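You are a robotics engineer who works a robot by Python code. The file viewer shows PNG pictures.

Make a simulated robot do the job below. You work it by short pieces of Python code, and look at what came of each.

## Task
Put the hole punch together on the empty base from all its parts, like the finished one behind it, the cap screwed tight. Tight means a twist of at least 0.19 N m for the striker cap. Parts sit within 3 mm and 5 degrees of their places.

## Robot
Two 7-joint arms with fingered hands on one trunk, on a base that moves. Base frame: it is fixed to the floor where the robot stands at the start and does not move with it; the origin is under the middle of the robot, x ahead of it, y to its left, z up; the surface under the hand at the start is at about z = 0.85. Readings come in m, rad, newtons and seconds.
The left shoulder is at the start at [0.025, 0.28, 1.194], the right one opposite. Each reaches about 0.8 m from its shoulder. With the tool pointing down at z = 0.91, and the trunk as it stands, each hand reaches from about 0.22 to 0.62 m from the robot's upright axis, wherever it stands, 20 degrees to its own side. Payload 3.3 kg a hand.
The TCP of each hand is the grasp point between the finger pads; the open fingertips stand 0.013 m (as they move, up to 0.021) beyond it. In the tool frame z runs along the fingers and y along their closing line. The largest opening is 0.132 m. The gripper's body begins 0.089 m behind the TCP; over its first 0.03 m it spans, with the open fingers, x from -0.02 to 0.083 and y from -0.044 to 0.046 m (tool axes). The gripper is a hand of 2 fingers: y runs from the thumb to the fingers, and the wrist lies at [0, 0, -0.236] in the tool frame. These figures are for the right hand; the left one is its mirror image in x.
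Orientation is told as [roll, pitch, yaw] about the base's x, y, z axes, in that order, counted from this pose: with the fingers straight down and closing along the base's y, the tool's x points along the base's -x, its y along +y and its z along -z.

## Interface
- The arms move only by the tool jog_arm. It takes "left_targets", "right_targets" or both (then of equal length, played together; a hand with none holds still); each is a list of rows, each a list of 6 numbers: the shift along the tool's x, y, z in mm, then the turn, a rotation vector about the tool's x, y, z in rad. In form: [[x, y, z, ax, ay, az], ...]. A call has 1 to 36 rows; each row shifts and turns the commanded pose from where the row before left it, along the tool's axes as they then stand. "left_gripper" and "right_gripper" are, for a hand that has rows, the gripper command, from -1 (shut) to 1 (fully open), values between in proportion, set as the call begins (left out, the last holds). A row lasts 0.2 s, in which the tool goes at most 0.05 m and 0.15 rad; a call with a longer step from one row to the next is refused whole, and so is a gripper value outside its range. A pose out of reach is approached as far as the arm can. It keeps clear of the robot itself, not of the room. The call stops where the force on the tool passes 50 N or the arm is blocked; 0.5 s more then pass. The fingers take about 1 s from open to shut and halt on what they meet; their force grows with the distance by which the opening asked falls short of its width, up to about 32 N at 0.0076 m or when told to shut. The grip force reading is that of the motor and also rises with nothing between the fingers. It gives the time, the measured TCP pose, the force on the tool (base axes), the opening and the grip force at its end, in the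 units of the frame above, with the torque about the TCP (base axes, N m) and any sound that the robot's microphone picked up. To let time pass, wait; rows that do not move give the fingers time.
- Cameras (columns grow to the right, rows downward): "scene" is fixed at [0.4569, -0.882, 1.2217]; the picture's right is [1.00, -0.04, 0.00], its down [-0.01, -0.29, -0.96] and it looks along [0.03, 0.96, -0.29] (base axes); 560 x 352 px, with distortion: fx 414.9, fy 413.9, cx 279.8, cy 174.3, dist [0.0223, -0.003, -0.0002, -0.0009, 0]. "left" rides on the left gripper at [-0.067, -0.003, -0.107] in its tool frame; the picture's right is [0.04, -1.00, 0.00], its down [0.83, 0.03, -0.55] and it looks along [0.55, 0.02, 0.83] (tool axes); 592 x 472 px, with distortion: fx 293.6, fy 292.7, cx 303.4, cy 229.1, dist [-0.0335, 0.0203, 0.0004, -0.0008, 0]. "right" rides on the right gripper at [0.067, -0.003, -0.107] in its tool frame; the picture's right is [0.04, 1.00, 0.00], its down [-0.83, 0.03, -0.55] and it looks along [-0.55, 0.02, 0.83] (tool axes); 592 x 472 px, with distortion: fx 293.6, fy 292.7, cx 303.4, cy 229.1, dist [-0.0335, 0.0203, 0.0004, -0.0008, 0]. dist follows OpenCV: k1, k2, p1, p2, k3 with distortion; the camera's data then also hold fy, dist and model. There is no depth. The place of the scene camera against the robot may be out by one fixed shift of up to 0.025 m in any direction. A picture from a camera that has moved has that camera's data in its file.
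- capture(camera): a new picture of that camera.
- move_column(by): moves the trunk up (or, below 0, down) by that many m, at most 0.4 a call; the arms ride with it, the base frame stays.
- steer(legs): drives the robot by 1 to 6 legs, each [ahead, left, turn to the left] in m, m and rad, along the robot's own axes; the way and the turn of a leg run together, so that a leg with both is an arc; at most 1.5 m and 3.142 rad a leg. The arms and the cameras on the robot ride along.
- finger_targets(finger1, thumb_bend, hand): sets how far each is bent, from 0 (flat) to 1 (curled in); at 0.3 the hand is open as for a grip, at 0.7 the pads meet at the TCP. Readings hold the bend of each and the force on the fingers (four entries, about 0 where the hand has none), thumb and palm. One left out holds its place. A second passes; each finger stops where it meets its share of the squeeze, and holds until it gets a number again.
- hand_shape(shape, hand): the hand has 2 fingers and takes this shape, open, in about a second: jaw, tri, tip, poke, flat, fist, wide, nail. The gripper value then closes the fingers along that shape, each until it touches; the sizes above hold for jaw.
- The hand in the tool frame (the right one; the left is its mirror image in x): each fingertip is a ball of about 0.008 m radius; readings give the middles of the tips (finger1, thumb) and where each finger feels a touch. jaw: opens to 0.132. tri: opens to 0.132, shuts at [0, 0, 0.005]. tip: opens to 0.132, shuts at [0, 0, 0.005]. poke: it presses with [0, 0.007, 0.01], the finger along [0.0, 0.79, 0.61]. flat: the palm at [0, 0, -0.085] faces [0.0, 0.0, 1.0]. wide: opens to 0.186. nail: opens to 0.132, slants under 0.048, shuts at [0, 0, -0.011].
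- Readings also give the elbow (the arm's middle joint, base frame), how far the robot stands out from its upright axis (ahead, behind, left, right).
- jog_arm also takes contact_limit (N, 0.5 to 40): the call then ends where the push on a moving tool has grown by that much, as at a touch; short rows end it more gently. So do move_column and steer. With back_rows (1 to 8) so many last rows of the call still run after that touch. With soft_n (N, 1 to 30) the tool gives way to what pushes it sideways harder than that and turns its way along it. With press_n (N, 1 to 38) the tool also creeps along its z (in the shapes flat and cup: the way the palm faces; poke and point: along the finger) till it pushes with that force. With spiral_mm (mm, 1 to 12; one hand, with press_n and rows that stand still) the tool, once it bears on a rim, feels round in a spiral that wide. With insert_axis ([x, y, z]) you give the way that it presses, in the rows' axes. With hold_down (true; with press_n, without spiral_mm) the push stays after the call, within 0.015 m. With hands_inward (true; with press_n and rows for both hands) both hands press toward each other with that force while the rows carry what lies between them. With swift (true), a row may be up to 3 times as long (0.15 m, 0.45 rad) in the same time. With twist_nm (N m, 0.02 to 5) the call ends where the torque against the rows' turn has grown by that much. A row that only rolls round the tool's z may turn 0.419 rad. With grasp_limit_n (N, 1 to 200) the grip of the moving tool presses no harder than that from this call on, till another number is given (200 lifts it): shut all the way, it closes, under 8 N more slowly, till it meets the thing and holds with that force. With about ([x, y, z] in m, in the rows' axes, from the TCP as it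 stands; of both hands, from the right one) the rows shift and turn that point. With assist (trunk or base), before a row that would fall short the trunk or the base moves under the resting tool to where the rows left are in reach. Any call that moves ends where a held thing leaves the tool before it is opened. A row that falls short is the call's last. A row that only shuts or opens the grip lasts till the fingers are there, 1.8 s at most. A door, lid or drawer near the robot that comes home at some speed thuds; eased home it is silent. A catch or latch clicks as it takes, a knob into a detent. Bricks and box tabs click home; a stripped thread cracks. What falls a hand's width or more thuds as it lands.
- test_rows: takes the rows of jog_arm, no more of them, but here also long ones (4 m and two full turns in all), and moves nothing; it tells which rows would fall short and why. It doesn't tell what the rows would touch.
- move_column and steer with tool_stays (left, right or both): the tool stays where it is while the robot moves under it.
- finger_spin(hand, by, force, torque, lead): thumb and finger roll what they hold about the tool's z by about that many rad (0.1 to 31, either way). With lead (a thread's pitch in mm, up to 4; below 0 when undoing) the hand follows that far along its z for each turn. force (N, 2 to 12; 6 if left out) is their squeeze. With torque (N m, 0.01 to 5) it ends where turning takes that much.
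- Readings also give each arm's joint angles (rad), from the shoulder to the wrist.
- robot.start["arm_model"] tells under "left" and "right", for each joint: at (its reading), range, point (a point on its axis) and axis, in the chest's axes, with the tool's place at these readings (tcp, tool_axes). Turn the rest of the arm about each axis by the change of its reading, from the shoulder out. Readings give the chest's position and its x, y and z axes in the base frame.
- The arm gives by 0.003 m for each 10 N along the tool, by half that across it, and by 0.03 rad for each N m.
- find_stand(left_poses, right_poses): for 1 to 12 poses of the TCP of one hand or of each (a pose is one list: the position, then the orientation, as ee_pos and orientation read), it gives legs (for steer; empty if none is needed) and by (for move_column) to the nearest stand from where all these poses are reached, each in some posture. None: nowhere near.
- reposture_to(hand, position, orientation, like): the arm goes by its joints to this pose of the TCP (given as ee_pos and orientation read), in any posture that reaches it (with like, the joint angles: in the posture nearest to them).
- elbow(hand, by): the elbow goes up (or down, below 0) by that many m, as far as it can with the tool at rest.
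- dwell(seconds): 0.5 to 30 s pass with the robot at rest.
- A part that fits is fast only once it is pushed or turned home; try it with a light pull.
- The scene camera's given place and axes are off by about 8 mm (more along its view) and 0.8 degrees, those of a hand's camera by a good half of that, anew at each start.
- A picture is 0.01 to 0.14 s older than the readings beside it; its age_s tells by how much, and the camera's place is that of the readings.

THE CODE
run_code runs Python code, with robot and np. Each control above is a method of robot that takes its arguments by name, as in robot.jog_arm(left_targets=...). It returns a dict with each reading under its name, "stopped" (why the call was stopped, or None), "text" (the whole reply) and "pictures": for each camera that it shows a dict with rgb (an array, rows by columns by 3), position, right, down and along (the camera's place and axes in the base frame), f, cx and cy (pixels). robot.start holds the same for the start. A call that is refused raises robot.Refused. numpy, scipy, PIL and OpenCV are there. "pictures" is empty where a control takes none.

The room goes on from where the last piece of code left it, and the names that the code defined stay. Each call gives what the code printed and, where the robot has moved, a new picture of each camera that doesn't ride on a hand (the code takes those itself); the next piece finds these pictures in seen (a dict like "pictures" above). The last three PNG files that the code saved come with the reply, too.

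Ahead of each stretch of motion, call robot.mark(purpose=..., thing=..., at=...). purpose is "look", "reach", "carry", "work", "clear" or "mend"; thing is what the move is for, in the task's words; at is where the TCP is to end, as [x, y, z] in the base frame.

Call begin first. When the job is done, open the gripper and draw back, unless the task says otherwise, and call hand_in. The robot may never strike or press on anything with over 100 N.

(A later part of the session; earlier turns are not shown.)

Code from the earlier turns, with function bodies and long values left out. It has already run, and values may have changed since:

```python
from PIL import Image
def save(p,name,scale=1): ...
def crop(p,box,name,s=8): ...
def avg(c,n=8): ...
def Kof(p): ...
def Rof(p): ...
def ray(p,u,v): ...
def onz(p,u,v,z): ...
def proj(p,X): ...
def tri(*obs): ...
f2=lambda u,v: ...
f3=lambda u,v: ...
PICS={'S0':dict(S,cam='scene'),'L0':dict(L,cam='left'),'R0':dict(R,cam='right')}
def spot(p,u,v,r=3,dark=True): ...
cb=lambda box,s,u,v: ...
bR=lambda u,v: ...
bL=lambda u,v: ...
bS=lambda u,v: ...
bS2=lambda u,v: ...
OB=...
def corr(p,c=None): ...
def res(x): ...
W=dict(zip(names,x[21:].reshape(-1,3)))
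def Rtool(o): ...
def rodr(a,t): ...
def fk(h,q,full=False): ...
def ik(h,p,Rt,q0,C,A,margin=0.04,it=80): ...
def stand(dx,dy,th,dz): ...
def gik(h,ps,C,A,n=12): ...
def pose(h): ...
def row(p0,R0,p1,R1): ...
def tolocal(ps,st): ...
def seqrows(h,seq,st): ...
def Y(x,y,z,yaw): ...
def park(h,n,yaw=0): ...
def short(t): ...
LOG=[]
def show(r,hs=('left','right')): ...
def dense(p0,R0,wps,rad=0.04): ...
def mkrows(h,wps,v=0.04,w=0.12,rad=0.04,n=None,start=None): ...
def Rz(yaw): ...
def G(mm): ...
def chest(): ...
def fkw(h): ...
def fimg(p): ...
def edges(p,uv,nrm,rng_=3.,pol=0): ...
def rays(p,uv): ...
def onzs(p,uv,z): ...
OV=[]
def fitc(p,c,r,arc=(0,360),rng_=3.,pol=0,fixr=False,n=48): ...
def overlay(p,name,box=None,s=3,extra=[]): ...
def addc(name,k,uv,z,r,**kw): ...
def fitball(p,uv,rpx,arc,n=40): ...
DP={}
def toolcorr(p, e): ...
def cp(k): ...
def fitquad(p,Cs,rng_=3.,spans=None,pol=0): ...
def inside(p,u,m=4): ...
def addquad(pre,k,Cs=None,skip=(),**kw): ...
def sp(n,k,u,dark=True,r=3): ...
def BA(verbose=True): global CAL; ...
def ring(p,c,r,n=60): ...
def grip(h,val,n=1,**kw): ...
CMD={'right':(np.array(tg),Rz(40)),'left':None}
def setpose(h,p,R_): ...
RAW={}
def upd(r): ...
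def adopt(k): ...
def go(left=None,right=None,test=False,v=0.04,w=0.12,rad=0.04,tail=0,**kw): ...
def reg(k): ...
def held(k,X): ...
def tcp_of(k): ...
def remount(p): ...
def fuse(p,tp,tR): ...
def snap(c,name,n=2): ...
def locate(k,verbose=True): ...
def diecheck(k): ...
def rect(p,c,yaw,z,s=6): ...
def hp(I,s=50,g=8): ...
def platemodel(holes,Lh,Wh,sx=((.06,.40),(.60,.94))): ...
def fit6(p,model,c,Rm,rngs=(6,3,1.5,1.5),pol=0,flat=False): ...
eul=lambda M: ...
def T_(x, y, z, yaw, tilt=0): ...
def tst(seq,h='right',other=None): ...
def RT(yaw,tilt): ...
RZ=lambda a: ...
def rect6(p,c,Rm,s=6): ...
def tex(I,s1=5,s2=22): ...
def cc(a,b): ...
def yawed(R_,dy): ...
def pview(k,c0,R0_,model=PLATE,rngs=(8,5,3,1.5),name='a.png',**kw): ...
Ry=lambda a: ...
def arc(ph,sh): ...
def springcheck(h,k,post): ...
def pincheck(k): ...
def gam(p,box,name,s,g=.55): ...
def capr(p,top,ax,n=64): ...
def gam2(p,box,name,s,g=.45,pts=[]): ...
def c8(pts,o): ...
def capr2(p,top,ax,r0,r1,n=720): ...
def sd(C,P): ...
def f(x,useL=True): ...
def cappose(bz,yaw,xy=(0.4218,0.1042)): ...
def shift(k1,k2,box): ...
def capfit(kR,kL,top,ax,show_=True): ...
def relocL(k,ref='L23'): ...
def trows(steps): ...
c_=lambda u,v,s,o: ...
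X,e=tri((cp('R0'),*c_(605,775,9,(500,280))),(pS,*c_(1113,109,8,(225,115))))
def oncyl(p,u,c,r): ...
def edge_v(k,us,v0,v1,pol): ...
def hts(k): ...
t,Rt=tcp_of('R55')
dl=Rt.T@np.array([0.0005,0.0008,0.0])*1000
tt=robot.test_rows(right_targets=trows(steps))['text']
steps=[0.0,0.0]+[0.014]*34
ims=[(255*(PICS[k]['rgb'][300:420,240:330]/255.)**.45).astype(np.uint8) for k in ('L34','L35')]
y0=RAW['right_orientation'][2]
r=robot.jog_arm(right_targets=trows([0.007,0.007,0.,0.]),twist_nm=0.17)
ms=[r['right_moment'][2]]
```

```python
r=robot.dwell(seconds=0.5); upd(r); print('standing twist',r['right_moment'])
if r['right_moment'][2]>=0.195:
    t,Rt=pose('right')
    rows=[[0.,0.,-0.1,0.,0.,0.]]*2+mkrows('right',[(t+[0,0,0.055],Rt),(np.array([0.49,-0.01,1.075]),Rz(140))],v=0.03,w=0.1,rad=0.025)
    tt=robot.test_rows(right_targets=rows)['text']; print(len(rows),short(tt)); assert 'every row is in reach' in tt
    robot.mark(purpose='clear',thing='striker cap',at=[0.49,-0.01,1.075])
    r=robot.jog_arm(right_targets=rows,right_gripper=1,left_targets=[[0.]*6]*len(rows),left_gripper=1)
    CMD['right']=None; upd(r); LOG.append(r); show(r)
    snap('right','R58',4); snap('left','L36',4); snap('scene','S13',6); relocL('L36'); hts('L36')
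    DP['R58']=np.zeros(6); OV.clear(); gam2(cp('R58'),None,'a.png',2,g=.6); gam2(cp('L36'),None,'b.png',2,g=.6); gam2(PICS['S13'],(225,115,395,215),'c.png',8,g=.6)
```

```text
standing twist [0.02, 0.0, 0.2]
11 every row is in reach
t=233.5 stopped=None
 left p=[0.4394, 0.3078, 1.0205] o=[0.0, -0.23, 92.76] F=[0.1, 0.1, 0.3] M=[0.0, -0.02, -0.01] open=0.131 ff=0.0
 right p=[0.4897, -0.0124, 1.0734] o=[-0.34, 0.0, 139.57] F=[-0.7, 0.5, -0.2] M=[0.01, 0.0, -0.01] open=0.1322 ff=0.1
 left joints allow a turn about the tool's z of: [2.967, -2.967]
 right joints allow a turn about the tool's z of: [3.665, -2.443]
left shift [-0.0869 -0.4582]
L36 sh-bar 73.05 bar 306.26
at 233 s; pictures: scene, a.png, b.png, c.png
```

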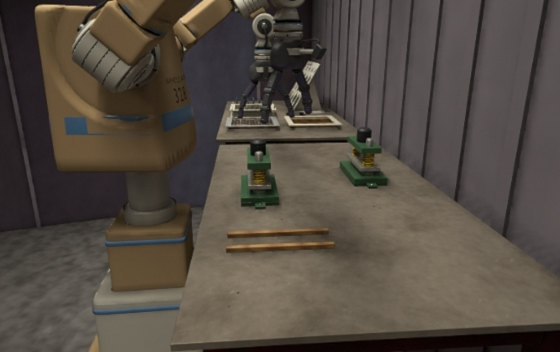

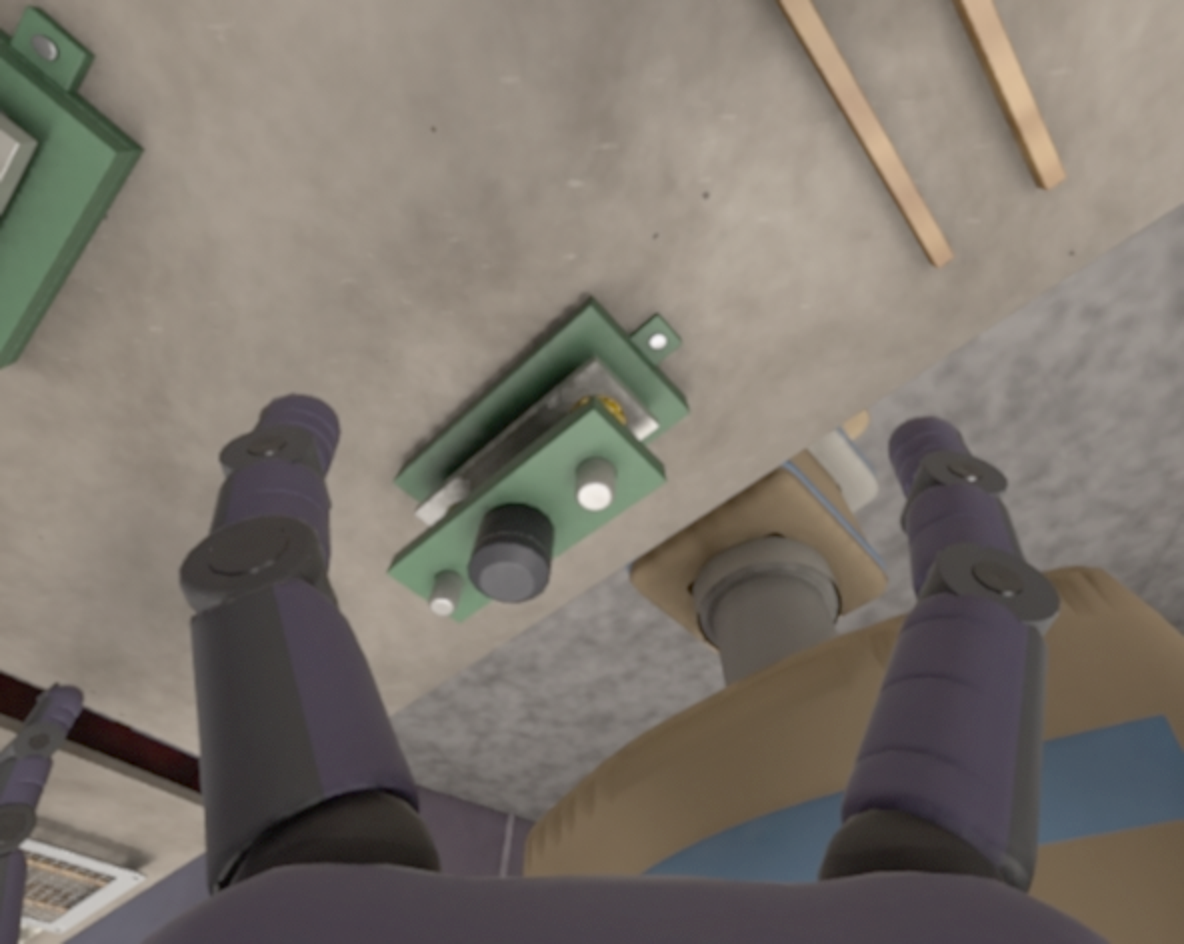

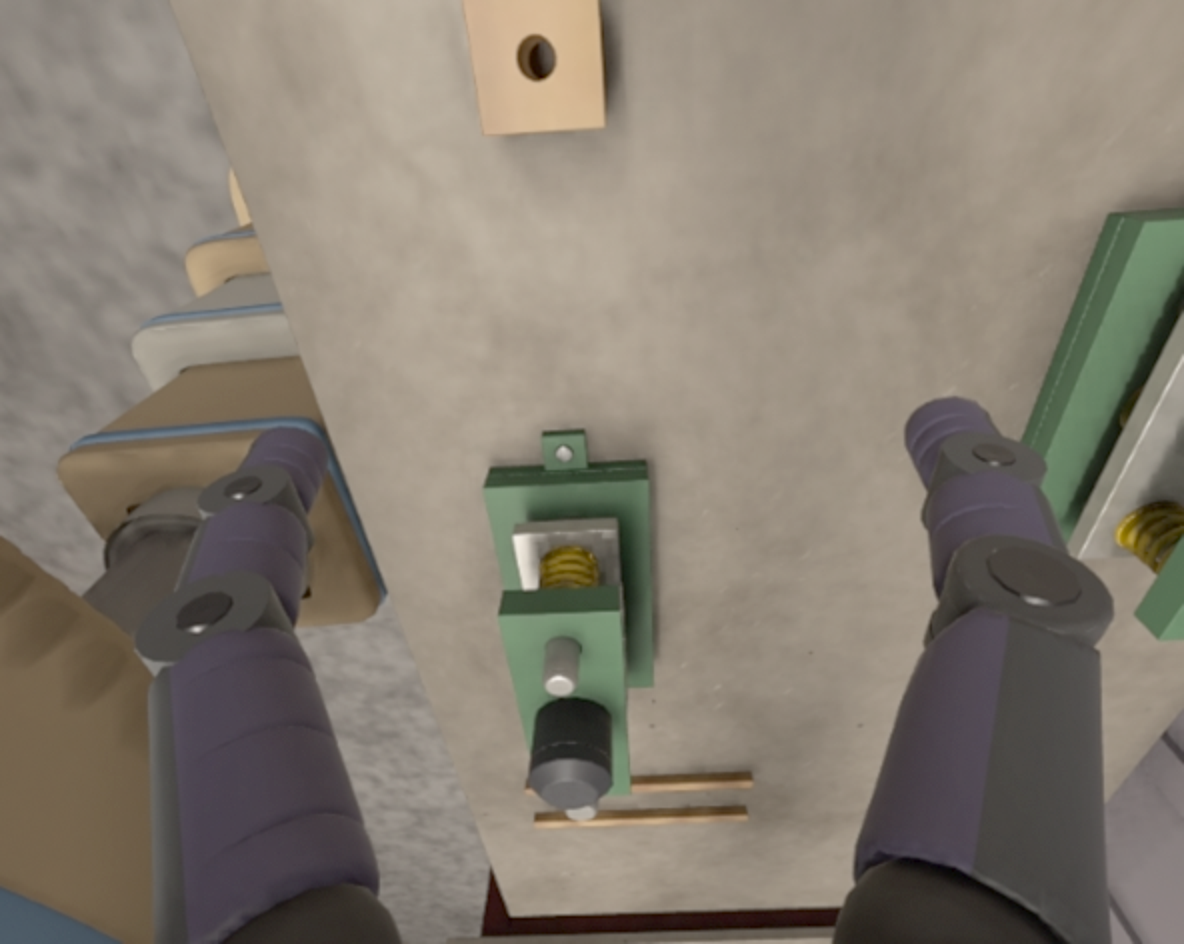

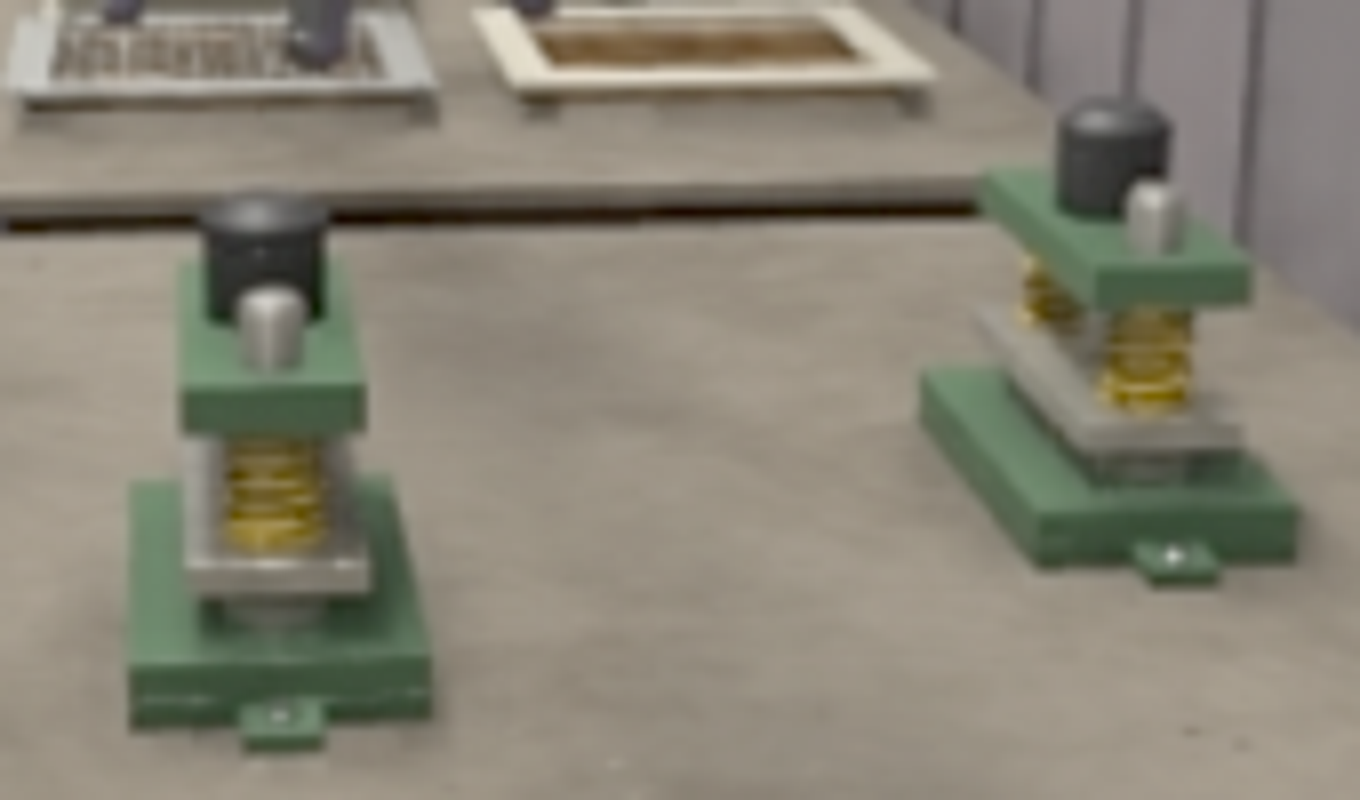

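```python
p=cp('R58')
for n,r0 in (('postA',.0073),('postB',.0057)):
    c,rr,e,u=fitc(p,W[n],r0,pol=0,rng_=3); OB[n]['R58']=tuple(u)
sp('screwA','R58',(657,341),dark=False,r=4); sp('t_sp1','R58',(655,235)); sp('t_sp2','R58',(706,195))
OV.clear(); locate('R58')
ctop,cax=capfit('R58','L36',np.array([0.4219,0.1043,0.990]),np.array([0,0,1.]),show_=False)
pR,pL=cp('R58'),cp('L36')
for nm,a,b in (('bar corner +x+y',(388,572),(620,611)),('bar corner -x+y',(458,622),(499,615)),('bar corner +x-y',(595,401),(631,793))):
    print(nm,tri((pR,*f2(*a)),(pL,*f2(*b))))
pS=cp('S13'); print('cap top via scene',tri((pR,*f2(508,577)),(pS,*c_(264,207,8,(225,115)))),'finished',X)
OV.clear(); gam2(PICS['S13'],None,'a.png',2,g=.6)
```

```text
R58 tcp [ 0.4895 -0.0129  1.0729] [ -0.2899   0.0151 139.5281] dp [-0.0004 -0.      0.0009 -0.0001  0.0003 -0.    ] {'t_sp1': [-0.0, -0.1], 't_sp2': [-0.0, -0.1], 'screwA': [0.2, 0.1], 'postA': [-0.0, 0.1], 'postB': [-0.1, 0.0]}
top [0.4219 0.1046 0.9901] tilt [-0.3887 -0.071 ] bottom [0.4222 0.1046 0.9541] med 0.2744432710638057 [92, 58]
bar corner +x+y (array([0.4441, 0.1828, 0.951 ]), [0.0006, 0.0006])
bar corner -x+y (array([0.3918, 0.1809, 0.9515]), [0.0002, 0.0002])
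bar corner +x-y (array([0.4541, 0.0259, 0.9491]), [0.0005, 0.0005])
cap top via scene (array([0.4221, 0.1041, 0.9865]), [0.0002, 0.0002]) finished [0.7124 0.2385 0.9892]
at 233 s; pictures: a.png
```

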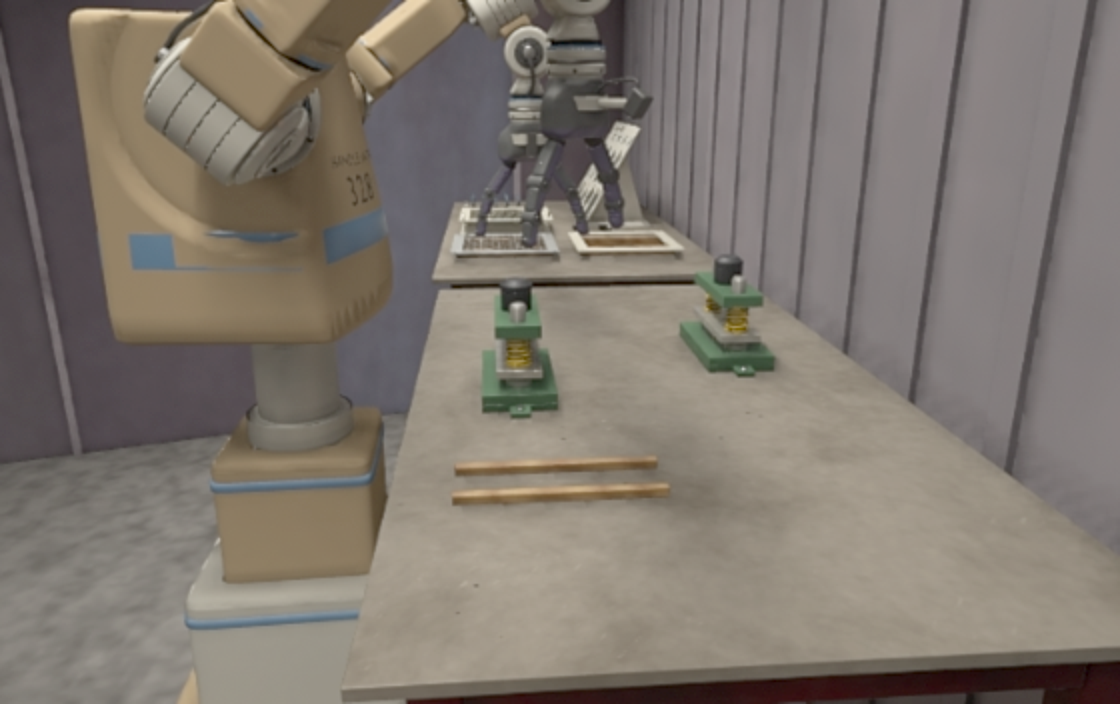

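Request:
hand_in()

```text
Handed in.
```

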